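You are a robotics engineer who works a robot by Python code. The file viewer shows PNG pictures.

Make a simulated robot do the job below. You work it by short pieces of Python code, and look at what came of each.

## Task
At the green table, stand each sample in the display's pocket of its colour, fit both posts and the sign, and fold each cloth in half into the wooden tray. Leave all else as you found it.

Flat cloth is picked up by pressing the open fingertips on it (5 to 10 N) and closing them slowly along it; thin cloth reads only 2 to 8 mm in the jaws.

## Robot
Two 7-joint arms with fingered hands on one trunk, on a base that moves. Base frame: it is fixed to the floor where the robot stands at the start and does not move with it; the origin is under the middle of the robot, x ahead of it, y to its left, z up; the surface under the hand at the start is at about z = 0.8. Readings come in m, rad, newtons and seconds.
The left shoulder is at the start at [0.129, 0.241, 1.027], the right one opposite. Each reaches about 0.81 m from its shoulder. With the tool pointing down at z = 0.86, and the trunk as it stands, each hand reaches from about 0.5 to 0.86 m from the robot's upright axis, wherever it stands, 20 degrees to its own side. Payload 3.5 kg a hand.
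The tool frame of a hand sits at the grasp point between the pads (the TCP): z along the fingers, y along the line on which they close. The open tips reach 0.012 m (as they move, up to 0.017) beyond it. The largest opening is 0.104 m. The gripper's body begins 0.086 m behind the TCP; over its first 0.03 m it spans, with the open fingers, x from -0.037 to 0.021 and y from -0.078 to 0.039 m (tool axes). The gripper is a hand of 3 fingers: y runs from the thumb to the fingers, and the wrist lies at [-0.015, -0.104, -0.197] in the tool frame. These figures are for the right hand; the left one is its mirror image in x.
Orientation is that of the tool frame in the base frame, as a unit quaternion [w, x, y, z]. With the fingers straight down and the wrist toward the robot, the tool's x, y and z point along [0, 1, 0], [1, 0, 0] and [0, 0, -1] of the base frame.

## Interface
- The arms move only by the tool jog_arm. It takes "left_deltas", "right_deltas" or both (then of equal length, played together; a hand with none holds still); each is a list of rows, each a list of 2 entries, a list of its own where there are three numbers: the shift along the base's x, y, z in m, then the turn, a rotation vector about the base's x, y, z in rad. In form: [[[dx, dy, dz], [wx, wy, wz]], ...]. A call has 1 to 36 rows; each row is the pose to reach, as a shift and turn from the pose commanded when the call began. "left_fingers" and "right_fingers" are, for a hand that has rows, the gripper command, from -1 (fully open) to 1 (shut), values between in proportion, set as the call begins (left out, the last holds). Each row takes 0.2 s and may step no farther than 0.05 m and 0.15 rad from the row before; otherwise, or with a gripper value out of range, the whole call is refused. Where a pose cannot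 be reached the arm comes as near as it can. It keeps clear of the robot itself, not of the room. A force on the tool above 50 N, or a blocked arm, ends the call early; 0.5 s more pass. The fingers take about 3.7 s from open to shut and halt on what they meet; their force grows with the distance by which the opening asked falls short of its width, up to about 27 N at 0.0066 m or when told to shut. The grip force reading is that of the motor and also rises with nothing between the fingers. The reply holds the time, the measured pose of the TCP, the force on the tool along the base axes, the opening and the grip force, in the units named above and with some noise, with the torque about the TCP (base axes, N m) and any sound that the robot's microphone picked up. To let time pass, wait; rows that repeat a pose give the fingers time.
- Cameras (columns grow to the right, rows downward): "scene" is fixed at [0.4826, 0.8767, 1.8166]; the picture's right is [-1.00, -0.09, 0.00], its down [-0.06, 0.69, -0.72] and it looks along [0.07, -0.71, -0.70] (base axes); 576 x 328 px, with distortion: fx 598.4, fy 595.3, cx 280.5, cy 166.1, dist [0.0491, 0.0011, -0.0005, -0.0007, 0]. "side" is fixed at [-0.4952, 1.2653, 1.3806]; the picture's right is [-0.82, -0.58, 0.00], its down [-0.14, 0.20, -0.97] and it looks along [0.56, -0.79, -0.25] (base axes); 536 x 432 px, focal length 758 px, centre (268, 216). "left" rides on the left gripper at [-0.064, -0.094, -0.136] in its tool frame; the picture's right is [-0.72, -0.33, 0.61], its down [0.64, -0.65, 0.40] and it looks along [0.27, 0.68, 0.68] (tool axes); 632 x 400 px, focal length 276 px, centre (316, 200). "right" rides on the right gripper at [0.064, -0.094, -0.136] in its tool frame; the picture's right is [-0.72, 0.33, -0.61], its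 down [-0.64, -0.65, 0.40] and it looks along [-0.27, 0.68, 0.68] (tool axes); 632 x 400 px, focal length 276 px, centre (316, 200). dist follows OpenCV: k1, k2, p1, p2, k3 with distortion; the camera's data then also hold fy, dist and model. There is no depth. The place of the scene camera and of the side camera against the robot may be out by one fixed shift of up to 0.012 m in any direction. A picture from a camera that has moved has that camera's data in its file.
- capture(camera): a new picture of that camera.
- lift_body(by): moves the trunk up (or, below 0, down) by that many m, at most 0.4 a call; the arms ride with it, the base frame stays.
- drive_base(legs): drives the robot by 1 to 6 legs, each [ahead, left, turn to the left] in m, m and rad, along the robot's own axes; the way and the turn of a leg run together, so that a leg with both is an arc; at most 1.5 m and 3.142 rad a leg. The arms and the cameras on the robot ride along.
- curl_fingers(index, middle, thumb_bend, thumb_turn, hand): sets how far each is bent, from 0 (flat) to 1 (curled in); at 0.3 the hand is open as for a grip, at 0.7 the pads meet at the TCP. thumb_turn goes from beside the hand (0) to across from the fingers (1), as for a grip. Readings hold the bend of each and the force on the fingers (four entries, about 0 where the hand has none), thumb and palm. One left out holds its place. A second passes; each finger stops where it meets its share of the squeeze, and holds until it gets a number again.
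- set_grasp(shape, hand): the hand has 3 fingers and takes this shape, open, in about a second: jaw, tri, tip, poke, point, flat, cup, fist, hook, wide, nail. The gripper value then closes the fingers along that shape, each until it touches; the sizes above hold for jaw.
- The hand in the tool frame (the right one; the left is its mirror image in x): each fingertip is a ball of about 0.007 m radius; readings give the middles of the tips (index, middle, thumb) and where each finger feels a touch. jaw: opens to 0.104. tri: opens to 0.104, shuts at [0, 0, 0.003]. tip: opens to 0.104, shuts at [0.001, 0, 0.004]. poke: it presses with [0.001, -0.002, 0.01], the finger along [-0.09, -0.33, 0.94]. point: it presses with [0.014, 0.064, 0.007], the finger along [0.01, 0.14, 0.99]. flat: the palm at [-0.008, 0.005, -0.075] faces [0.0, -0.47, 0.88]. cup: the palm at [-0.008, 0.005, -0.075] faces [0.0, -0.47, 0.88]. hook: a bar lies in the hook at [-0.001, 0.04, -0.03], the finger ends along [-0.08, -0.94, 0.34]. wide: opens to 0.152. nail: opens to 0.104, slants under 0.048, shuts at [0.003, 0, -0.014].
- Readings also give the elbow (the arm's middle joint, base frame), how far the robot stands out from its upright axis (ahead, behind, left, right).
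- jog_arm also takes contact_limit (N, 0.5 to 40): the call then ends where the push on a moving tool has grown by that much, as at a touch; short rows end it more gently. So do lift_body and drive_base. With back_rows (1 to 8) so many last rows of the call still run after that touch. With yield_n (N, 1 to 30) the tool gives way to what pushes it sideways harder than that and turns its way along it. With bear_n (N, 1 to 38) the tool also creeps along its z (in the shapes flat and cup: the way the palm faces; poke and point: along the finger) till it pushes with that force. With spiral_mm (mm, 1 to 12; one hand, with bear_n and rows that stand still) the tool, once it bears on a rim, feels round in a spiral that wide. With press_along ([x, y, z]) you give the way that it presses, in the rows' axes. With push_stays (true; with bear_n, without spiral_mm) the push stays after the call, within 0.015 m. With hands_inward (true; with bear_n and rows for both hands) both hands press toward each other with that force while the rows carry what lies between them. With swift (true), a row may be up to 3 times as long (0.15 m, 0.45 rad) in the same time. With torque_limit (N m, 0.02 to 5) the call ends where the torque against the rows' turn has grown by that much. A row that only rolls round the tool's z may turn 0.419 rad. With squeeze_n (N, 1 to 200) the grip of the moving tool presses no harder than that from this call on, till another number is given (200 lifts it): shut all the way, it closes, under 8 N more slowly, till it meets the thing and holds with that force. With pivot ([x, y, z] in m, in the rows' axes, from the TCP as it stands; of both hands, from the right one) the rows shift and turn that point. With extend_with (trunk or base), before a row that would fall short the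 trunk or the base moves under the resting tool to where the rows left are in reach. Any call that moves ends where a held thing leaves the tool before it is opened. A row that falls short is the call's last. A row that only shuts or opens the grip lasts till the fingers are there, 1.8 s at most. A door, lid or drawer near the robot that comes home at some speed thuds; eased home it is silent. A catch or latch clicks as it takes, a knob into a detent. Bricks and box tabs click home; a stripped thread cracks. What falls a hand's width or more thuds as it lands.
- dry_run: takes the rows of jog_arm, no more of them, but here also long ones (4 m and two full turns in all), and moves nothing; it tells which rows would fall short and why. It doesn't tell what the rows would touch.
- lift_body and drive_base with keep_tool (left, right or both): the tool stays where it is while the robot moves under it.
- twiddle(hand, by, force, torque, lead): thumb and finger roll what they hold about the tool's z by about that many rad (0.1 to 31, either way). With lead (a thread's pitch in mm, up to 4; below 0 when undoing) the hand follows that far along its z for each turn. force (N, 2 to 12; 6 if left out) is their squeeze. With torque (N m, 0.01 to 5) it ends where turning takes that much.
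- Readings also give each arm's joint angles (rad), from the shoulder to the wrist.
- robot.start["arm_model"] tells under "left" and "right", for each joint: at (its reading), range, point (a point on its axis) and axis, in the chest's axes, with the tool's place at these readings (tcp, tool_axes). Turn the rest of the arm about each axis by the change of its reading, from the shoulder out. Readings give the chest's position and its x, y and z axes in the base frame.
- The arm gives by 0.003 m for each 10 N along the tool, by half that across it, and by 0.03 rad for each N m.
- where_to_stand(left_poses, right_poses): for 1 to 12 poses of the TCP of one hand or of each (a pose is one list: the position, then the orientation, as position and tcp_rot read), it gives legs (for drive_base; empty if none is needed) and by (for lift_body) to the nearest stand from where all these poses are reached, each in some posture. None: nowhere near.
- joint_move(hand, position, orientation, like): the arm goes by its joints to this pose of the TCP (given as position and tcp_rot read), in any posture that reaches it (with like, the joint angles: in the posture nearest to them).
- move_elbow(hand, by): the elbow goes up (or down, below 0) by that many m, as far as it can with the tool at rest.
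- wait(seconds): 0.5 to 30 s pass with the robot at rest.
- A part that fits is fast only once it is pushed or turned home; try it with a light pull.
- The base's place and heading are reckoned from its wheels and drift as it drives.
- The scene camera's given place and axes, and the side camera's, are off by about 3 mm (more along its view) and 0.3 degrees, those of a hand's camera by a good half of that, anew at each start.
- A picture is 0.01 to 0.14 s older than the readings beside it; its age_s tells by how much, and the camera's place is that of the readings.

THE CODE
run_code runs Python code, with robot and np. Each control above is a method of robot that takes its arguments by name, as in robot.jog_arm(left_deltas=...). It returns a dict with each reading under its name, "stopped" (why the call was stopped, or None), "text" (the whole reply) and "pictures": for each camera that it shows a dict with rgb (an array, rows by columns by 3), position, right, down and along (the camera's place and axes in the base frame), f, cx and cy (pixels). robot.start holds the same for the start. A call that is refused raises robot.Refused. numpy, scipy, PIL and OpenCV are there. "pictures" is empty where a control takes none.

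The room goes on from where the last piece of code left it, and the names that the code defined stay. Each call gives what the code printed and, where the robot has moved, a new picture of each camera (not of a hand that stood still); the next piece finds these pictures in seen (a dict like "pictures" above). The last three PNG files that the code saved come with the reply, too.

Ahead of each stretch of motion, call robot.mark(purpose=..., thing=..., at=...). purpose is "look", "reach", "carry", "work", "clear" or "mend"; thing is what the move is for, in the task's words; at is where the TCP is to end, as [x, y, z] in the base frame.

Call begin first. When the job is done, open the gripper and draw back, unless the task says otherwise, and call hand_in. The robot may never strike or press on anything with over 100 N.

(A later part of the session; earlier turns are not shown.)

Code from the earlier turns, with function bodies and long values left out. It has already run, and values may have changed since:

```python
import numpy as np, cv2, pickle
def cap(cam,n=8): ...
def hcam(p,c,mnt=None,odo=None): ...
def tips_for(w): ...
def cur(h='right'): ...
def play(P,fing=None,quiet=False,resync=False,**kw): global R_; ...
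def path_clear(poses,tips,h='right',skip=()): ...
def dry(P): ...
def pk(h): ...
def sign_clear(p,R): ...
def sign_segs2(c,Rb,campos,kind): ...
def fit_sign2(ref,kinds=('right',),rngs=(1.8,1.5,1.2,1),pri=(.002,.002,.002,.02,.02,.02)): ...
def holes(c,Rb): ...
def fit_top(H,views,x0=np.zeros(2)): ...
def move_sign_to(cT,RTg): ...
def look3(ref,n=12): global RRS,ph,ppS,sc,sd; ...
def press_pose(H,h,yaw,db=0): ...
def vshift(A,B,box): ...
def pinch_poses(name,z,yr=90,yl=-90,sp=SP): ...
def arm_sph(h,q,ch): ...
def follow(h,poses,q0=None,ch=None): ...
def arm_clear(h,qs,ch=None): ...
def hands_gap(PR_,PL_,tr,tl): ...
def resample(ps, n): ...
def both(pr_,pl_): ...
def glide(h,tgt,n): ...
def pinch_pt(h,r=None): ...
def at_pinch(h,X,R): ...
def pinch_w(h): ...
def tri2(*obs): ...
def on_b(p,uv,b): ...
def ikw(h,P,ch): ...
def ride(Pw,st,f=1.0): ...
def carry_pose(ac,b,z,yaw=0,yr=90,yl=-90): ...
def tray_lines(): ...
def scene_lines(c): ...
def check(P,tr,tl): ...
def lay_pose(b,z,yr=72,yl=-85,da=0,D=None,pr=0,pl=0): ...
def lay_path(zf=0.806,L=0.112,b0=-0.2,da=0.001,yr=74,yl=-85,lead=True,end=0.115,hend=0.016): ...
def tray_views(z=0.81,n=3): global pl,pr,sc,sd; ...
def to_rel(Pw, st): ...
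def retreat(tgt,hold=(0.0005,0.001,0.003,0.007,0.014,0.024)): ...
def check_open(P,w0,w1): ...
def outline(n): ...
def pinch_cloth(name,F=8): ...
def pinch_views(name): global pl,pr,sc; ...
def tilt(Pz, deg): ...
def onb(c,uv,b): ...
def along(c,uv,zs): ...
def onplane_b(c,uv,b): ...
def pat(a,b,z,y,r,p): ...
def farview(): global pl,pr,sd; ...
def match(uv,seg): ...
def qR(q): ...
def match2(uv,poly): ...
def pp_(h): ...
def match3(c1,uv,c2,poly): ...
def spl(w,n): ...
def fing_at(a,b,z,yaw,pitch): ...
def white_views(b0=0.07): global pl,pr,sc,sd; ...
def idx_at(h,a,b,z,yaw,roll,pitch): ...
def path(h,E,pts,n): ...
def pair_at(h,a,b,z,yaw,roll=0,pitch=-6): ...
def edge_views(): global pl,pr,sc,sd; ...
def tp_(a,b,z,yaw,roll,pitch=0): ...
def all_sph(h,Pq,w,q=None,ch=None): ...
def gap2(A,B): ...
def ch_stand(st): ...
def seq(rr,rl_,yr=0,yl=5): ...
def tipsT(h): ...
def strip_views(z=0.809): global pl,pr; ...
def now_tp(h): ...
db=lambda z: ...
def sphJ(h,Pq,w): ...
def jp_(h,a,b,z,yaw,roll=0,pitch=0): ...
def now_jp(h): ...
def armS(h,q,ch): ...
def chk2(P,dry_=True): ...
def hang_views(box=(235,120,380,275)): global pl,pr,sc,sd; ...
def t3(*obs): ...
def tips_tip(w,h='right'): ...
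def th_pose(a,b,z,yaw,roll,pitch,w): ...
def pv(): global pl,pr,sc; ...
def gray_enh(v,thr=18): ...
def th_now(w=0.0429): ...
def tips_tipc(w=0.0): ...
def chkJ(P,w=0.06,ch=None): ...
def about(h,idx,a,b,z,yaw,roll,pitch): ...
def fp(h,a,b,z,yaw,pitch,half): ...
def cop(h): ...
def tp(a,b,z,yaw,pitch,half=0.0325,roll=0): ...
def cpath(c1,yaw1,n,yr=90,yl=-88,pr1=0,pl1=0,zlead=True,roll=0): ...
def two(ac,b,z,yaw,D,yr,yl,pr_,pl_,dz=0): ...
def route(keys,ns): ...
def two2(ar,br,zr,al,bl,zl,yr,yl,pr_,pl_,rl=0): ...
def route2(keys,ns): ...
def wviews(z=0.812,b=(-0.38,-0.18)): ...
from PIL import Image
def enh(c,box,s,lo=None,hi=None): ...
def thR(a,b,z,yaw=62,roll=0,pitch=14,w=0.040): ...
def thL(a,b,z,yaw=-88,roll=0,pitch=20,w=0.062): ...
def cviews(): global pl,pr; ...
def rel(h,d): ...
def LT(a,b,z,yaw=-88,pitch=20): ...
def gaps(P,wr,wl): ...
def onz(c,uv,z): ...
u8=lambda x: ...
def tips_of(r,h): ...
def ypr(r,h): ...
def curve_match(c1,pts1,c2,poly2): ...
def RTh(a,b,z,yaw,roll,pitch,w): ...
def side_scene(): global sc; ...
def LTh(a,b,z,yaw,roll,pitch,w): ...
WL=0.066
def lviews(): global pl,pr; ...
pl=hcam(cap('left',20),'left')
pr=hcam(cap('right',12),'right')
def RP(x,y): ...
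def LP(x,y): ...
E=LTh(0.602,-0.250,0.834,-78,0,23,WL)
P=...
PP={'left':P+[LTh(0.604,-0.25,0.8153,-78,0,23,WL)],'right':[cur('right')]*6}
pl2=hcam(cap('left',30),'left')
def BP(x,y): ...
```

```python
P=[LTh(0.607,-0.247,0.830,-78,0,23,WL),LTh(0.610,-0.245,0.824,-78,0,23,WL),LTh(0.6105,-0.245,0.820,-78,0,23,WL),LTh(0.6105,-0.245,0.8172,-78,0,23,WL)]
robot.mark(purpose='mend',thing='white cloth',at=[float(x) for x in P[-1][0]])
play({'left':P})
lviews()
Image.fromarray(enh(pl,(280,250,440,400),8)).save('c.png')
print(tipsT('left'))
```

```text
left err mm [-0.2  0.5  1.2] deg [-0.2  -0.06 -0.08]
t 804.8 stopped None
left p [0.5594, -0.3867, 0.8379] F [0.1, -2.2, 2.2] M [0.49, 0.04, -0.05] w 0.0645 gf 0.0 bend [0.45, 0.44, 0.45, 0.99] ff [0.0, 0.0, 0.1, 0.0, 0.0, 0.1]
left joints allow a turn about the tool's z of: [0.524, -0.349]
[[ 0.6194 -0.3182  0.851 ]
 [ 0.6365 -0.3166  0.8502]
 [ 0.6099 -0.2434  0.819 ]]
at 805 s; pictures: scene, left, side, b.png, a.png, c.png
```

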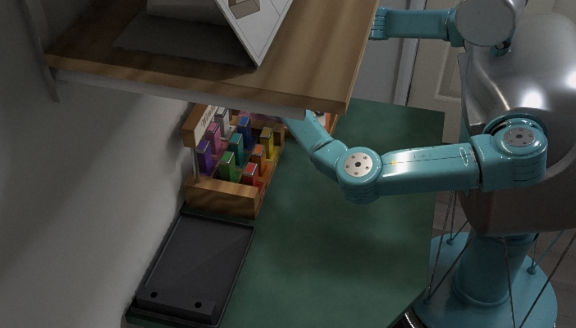

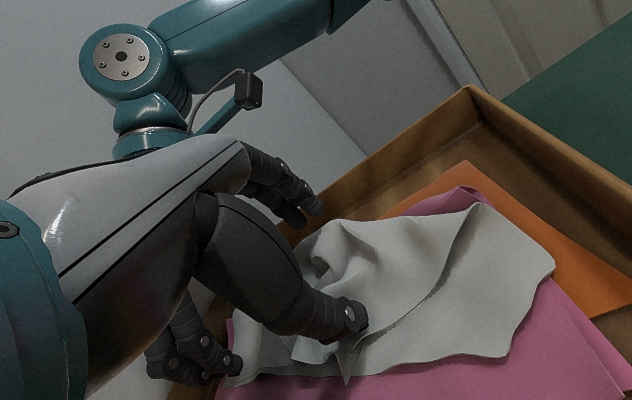

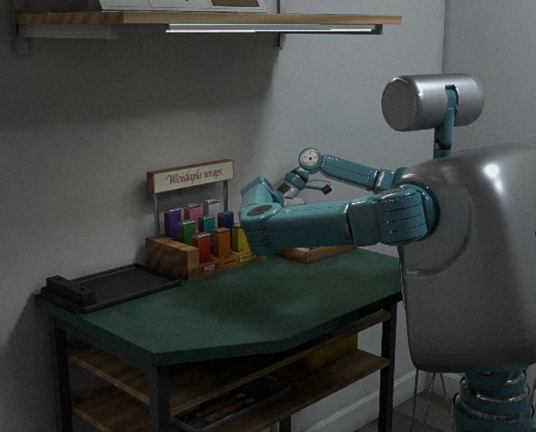

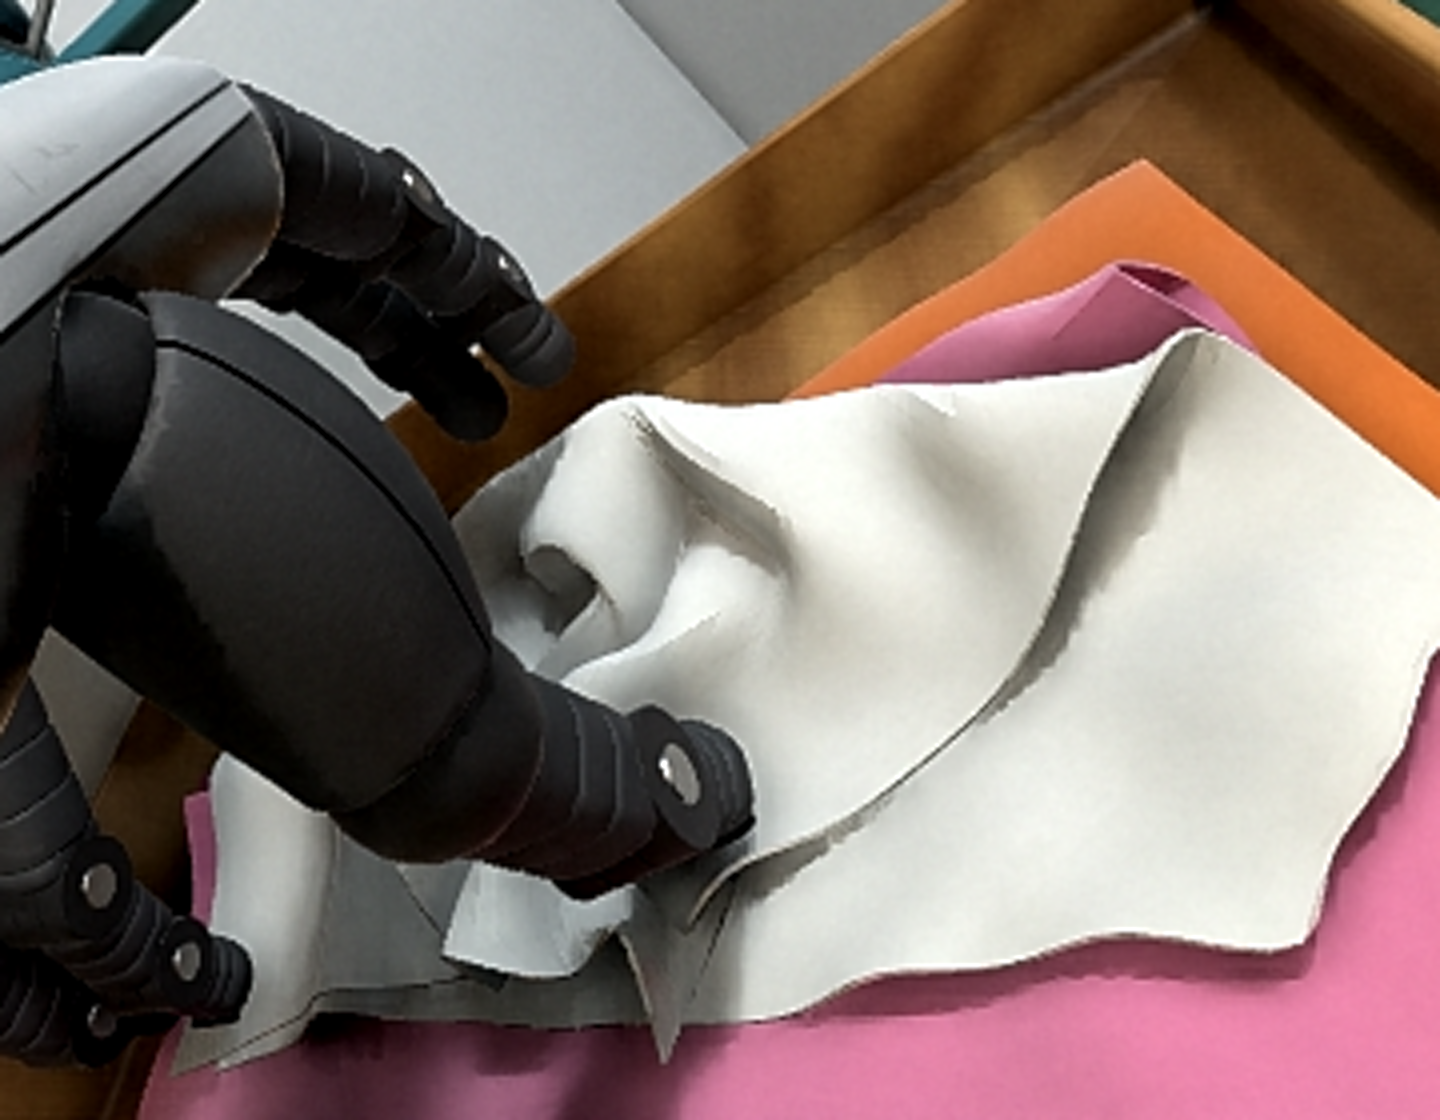

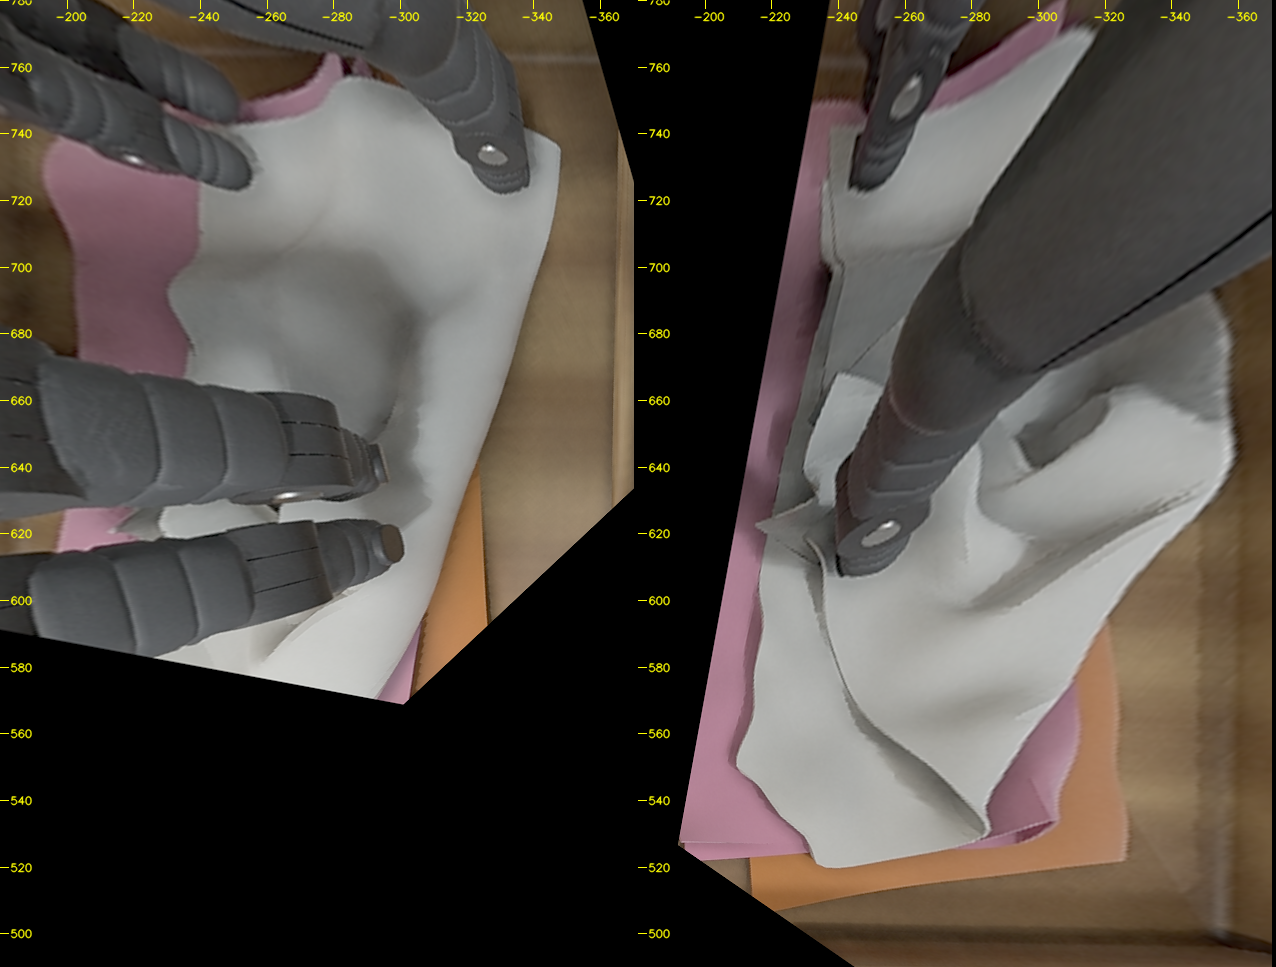

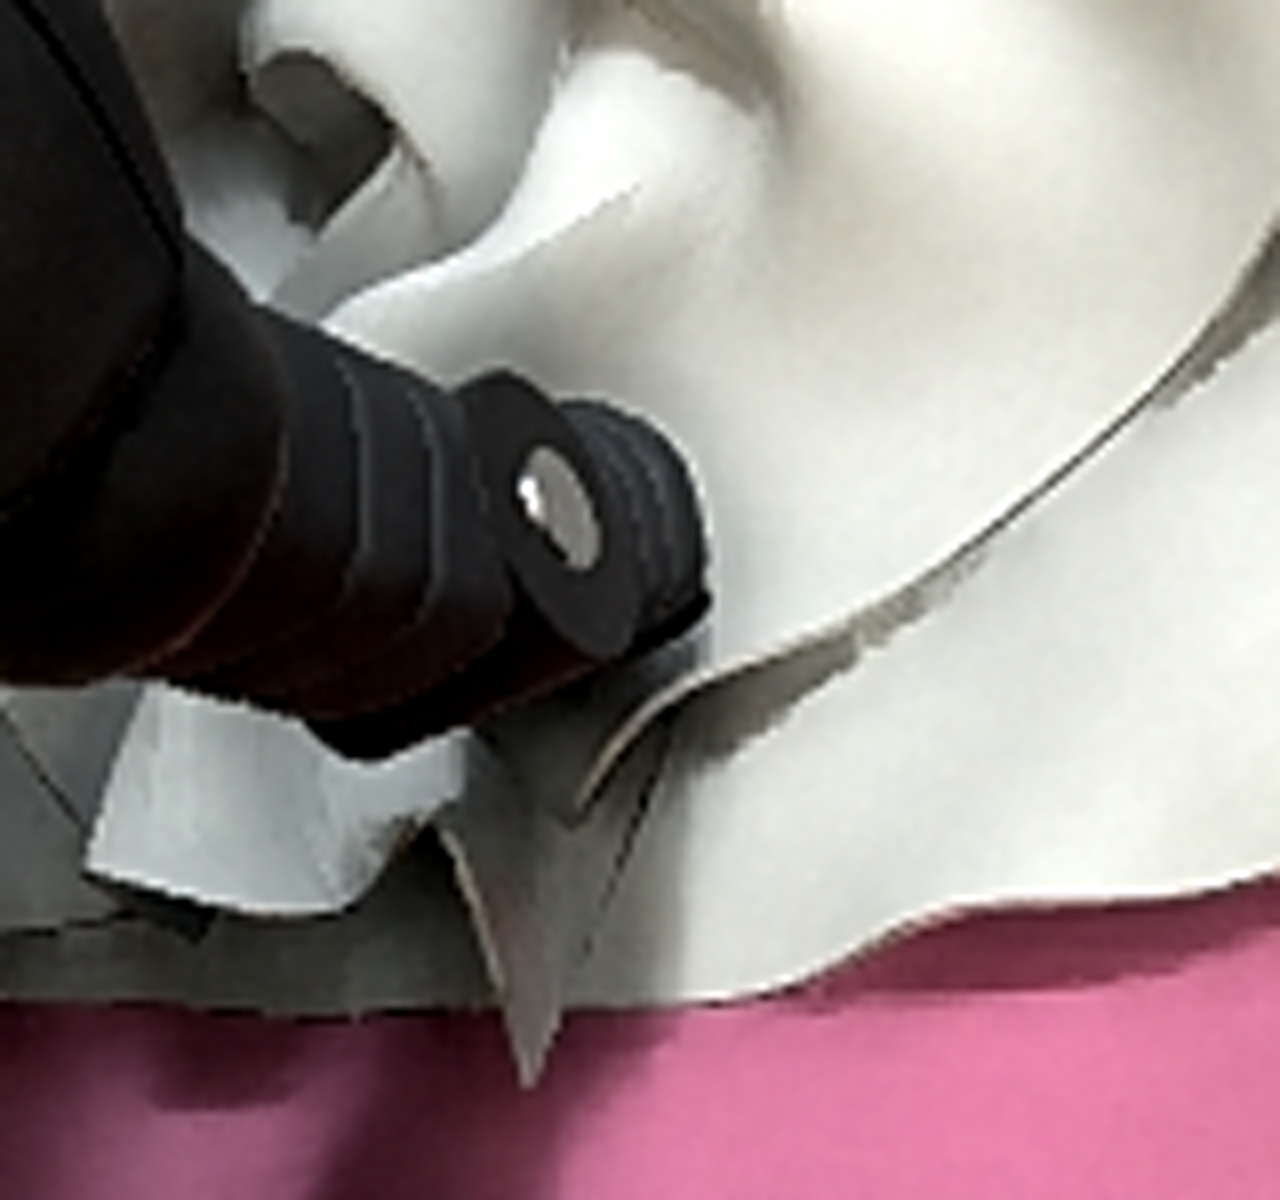

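```python
Z=0.8154
P=[LTh(0.6105,-0.245,Z,-78,0,23,WL)]*2+[LTh(a,-0.245,Z,-78,0,23,WL) for a in (0.608,0.604,0.599,0.594,0.590)]
robot.mark(purpose='work',thing='white cloth',at=[float(x) for x in P[-1][0]])
play({'left':P})
lviews()
Image.fromarray(enh(pl,(280,250,440,400),8)).save('c.png')
print(tipsT('left'))
```

```text
left err mm [0.2 0.1 1.1] deg [-0.07 -0.06 -0.08]
t 806.5 stopped None
left p [0.5396, -0.3835, 0.836] F [0.3, -1.8, 1.4] M [0.35, 0.05, -0.07] w 0.0645 gf 0.1 bend [0.45, 0.44, 0.45, 0.99] ff [0.0, 0.1, 0.1, 0.0, 0.0, 0.1]
left joints allow a turn about the tool's z of: [0.873, -0.175]
[[ 0.5993 -0.3185  0.849 ]
 [ 0.6165 -0.3169  0.8483]
 [ 0.5898 -0.2436  0.8172]]
at 807 s; pictures: scene, left, side, b.png, a.png, c.png
```

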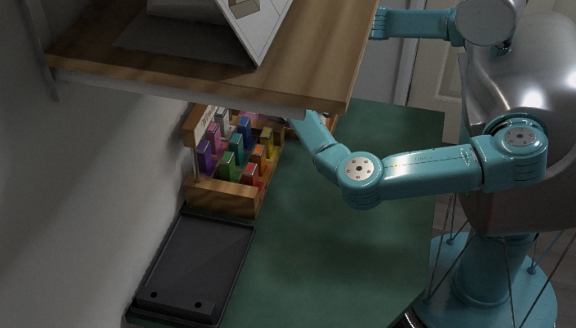

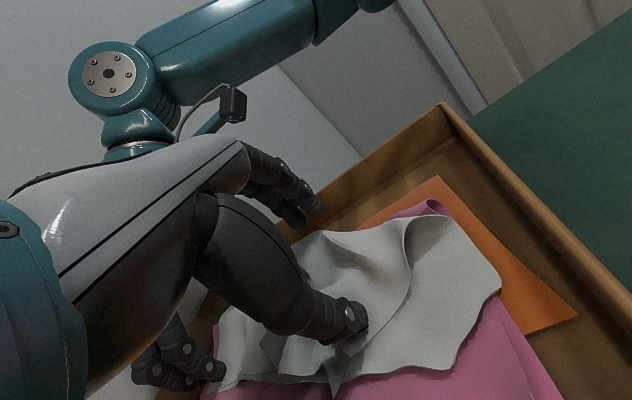

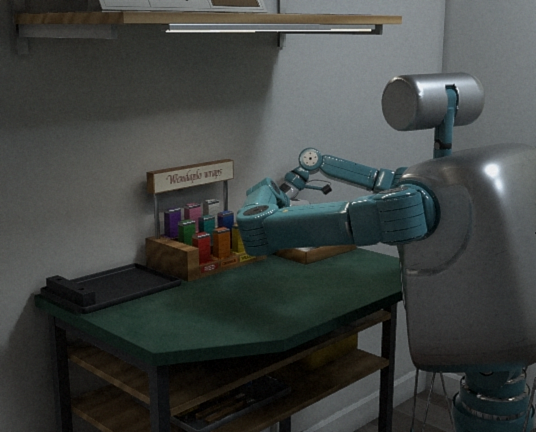

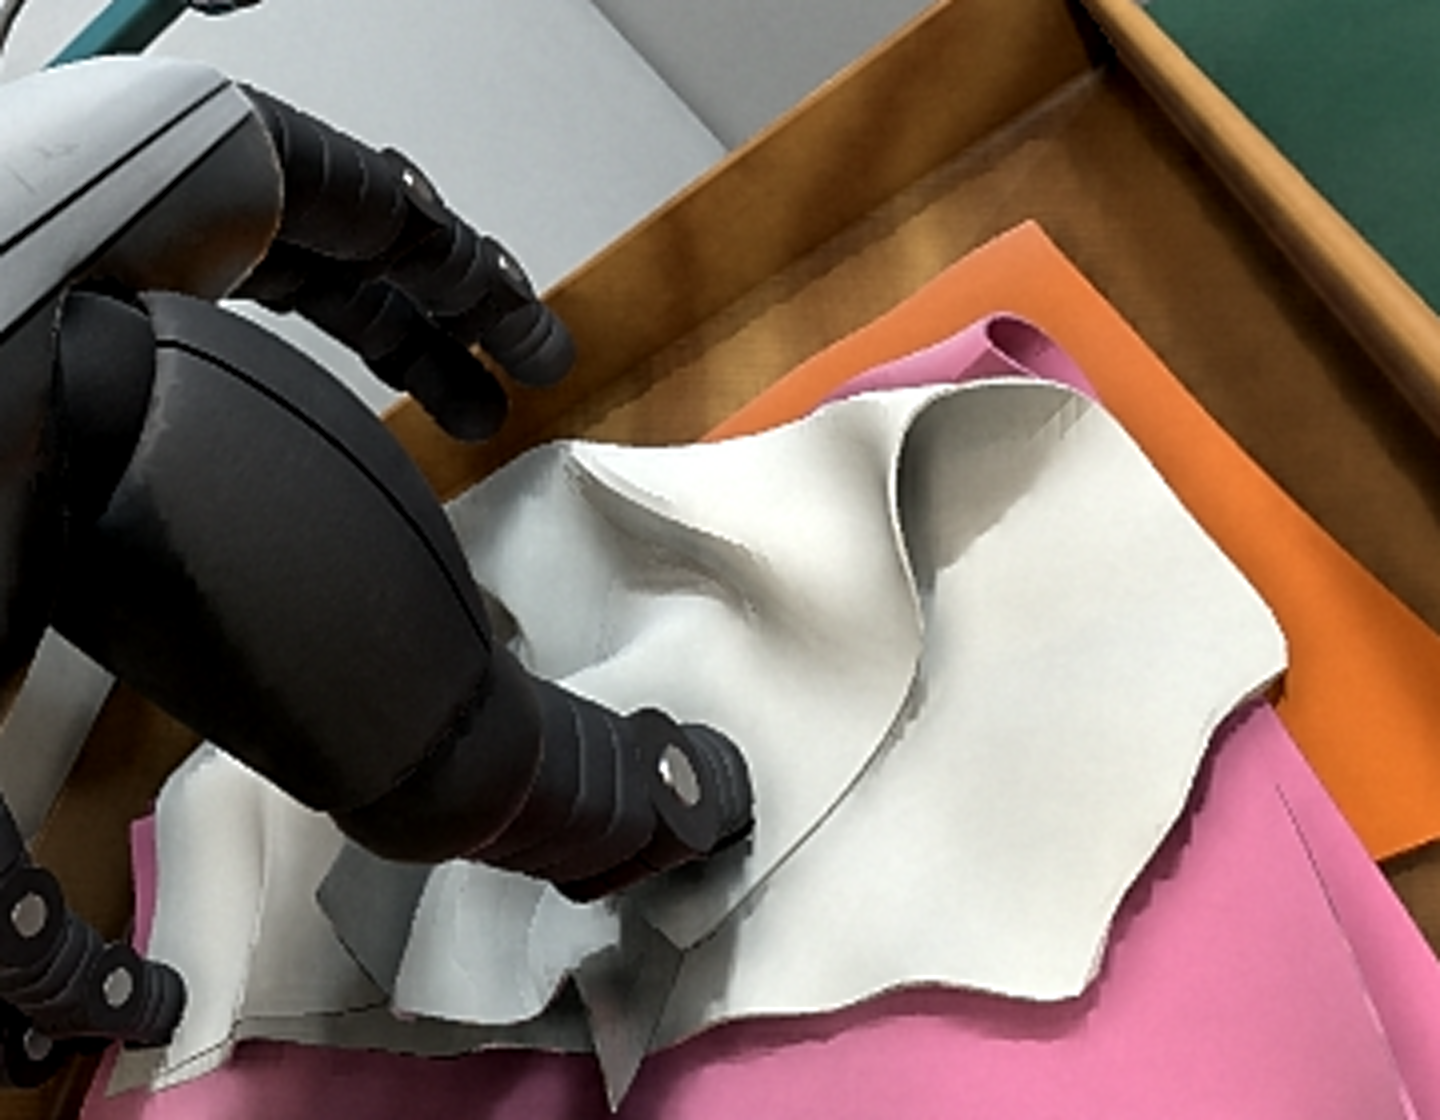

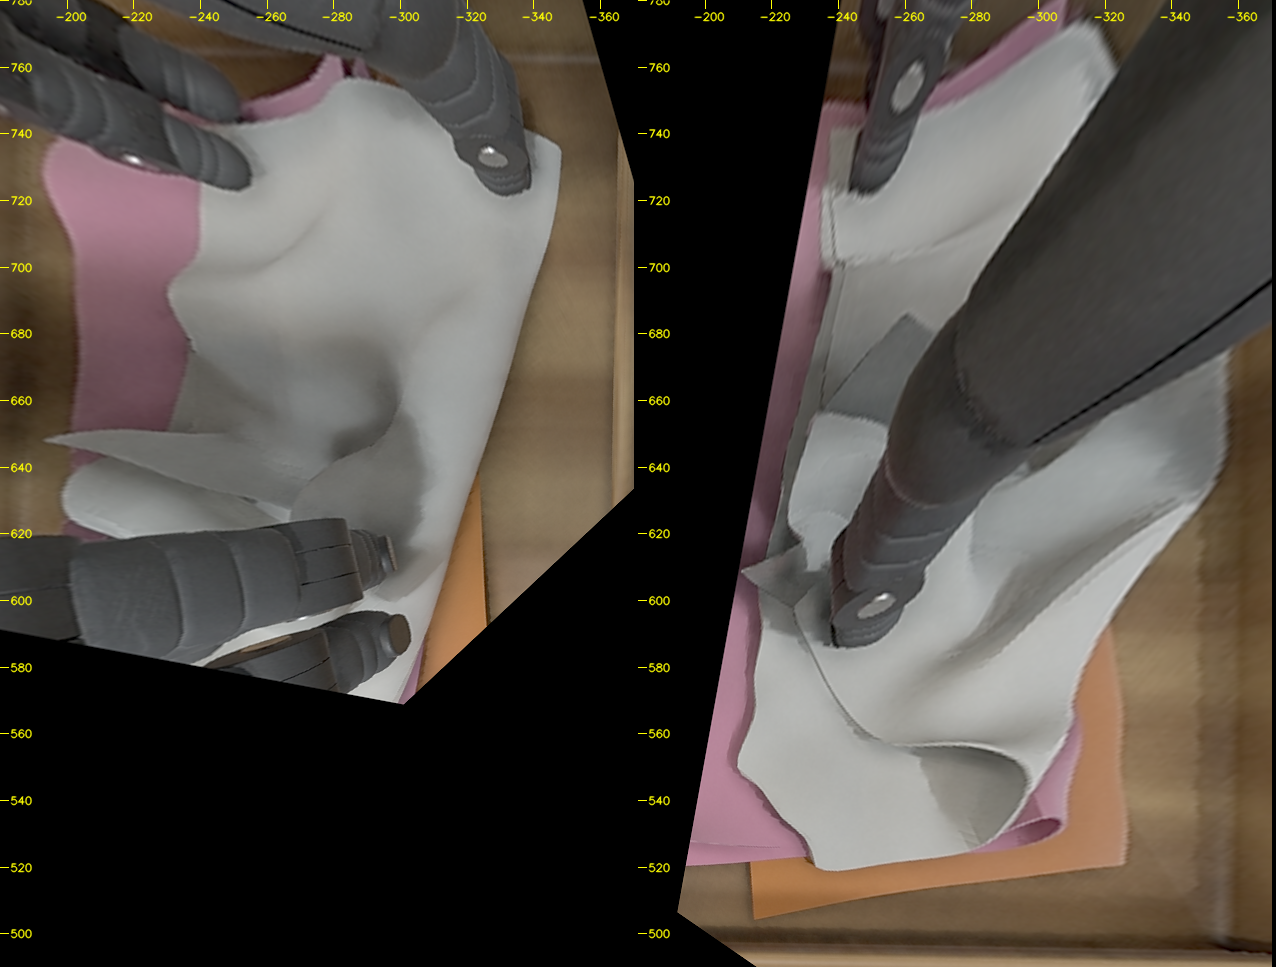

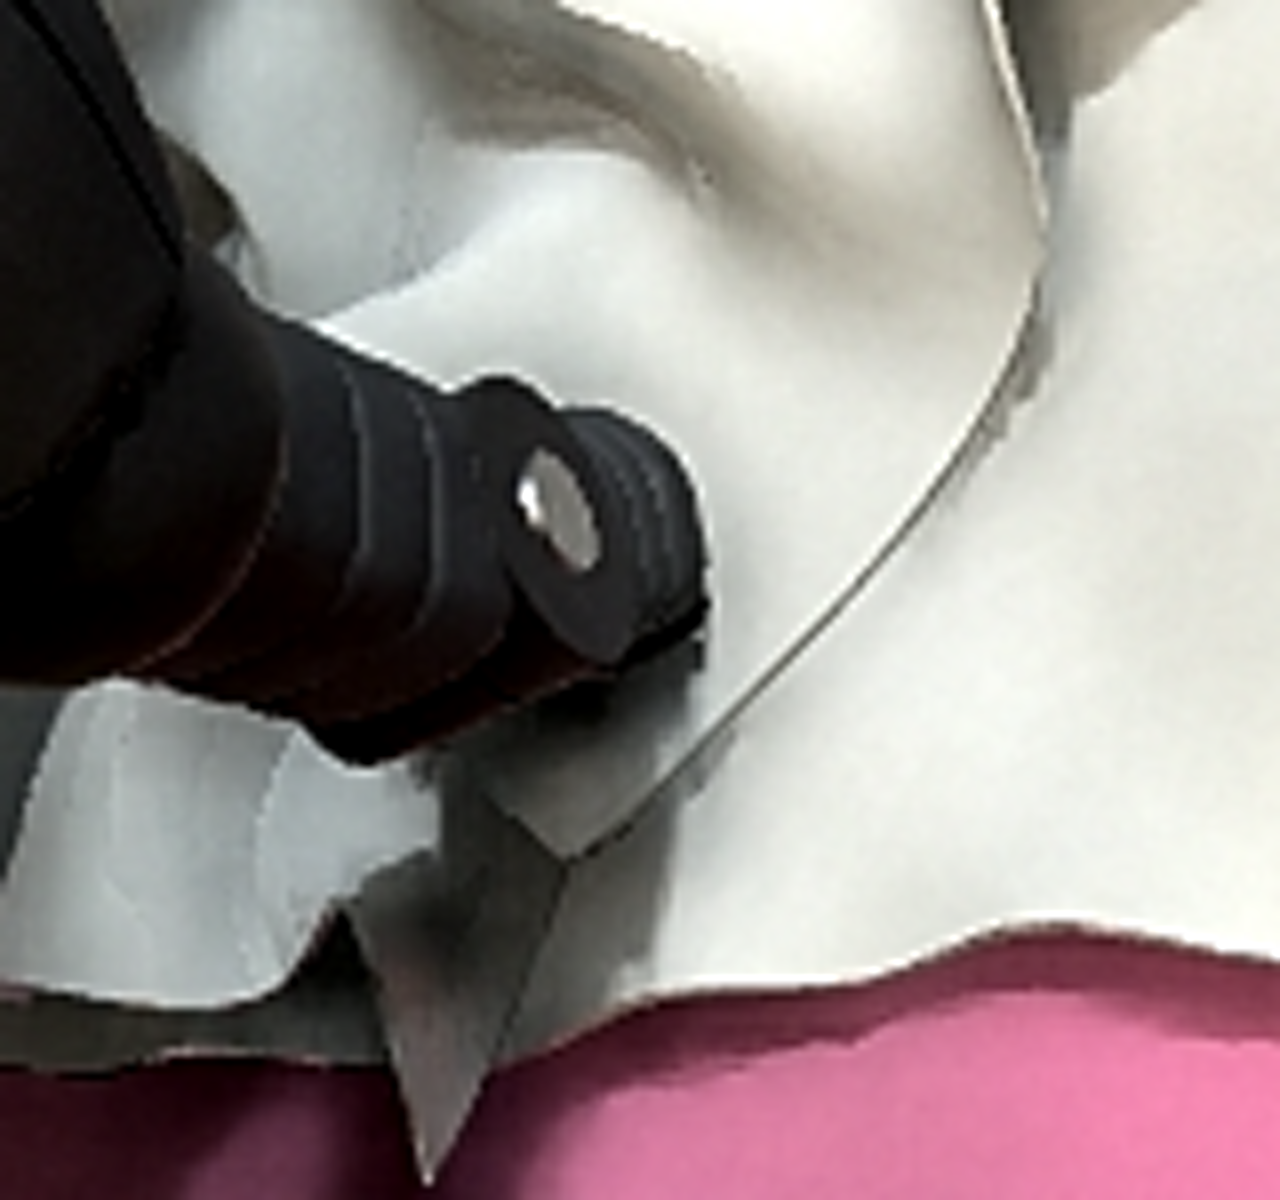

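```python
Z=0.8143
P=[LTh(0.590,-0.245,Z,-78,0,23,WL)]+[LTh(a,-0.2445,Z,-78,0,23,WL) for a in (0.587,0.582,0.577,0.572,0.567,0.564)]
robot.mark(purpose='work',thing='white cloth',at=[float(x) for x in P[-1][0]])
play({'left':P})
lviews()
Image.fromarray(enh(pl,(240,200,480,400),6)).save('c.png')
print(tipsT('left'))
```

```text
left err mm [-0.2 -0.   1.5] deg [-0.07 -0.08 -0.19]
t 808.4 stopped None
left p [0.5137, -0.3787, 0.8353] F [1.5, -2.1, 3.6] M [0.44, 0.06, -0.13] w 0.0687 gf 0.1 bend [0.45, 0.44, 0.42, 1.0] ff [0.1, 0.0, 0.1, 0.1, 0.1, 0.0]
left joints allow a turn about the tool's z of: [1.222, -0.175]
[[ 0.5729 -0.3182  0.8483]
 [ 0.5901 -0.3167  0.8476]
 [ 0.5653 -0.2446  0.816 ]]
at 808 s; pictures: scene, left, side, b.png, a.png, c.png
```

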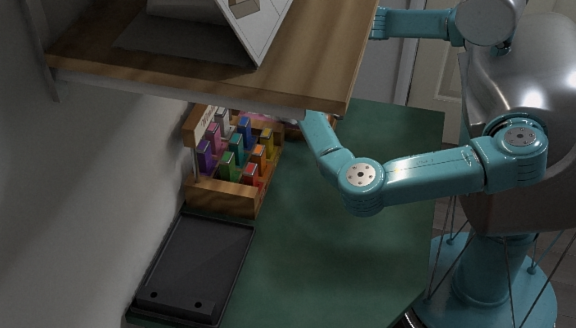

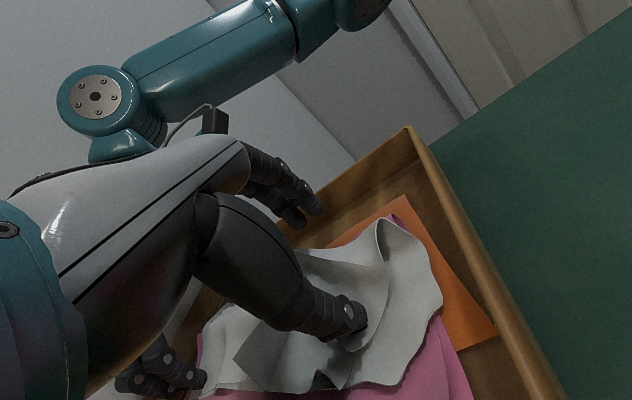

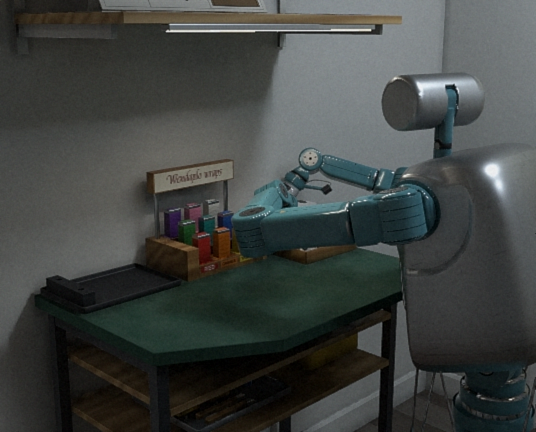

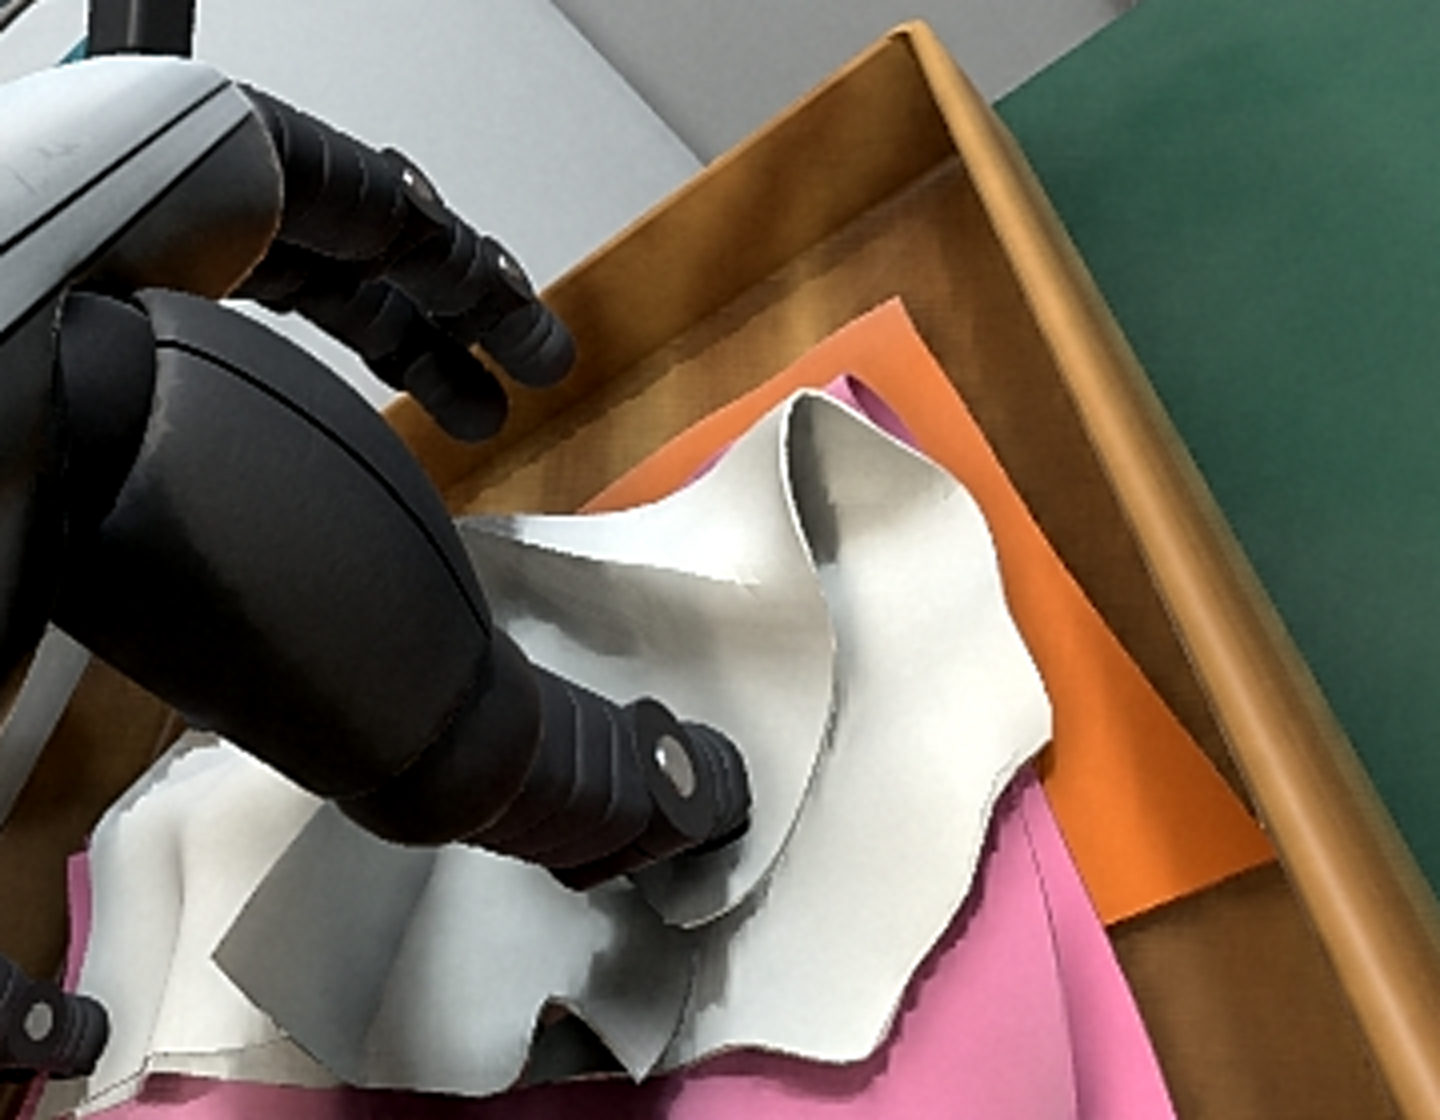

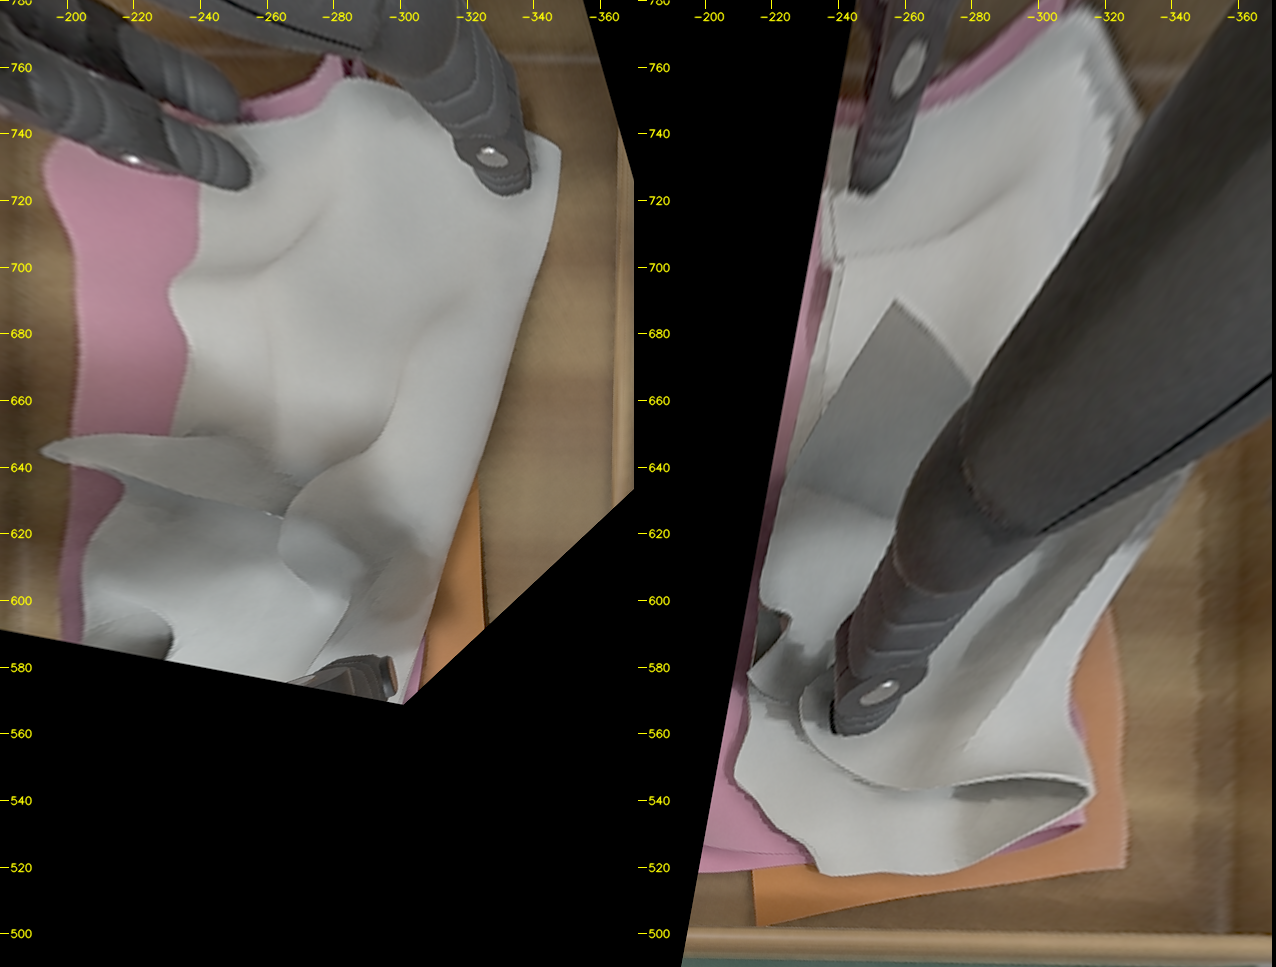

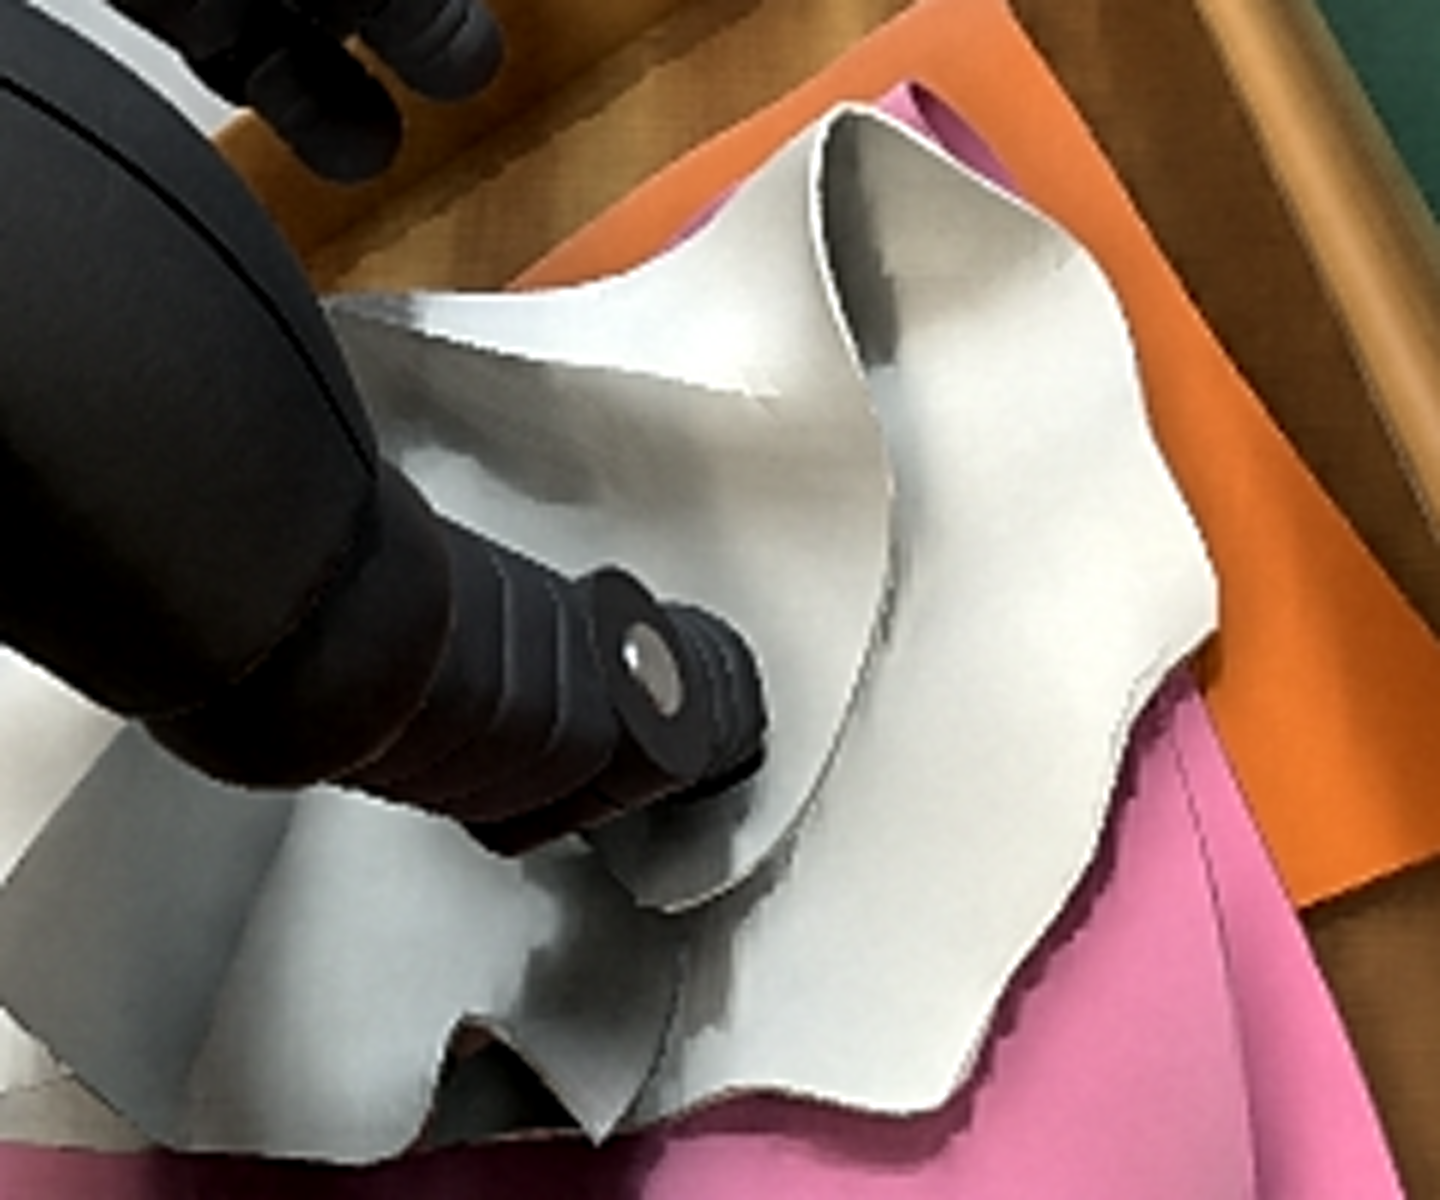

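```python
Z=0.8147
P=[LTh(a,-0.2445,Z,-78,0,23,WL) for a in (0.561,0.556,0.551,0.546,0.543)]
robot.mark(purpose='work',thing='white cloth',at=[float(x) for x in P[-1][0]])
play({'left':P})
lviews()
Image.fromarray(enh(pl,(220,200,460,400),6)).save('c.png')
print(tipsT('left'))
```

```text
left err mm [0.1 0.3 1.5] deg [ 0.04 -0.08 -0.19]
t 810.0 stopped None
left p [0.4933, -0.3747, 0.8357] F [1.3, -2.1, 3.4] M [0.46, 0.05, -0.13] w 0.0681 gf 0.1 bend [0.45, 0.44, 0.42, 0.99] ff [0.0, 0.0, 0.0, 0.0, 0.1, 0.0]
left joints allow a turn about the tool's z of: [1.571, -0.175]
[[ 0.5521 -0.3178  0.8486]
 [ 0.5693 -0.3163  0.8479]
 [ 0.5422 -0.2436  0.8157]]
at 810 s; pictures: scene, right, left, side, b.png, a.png, c.png
```

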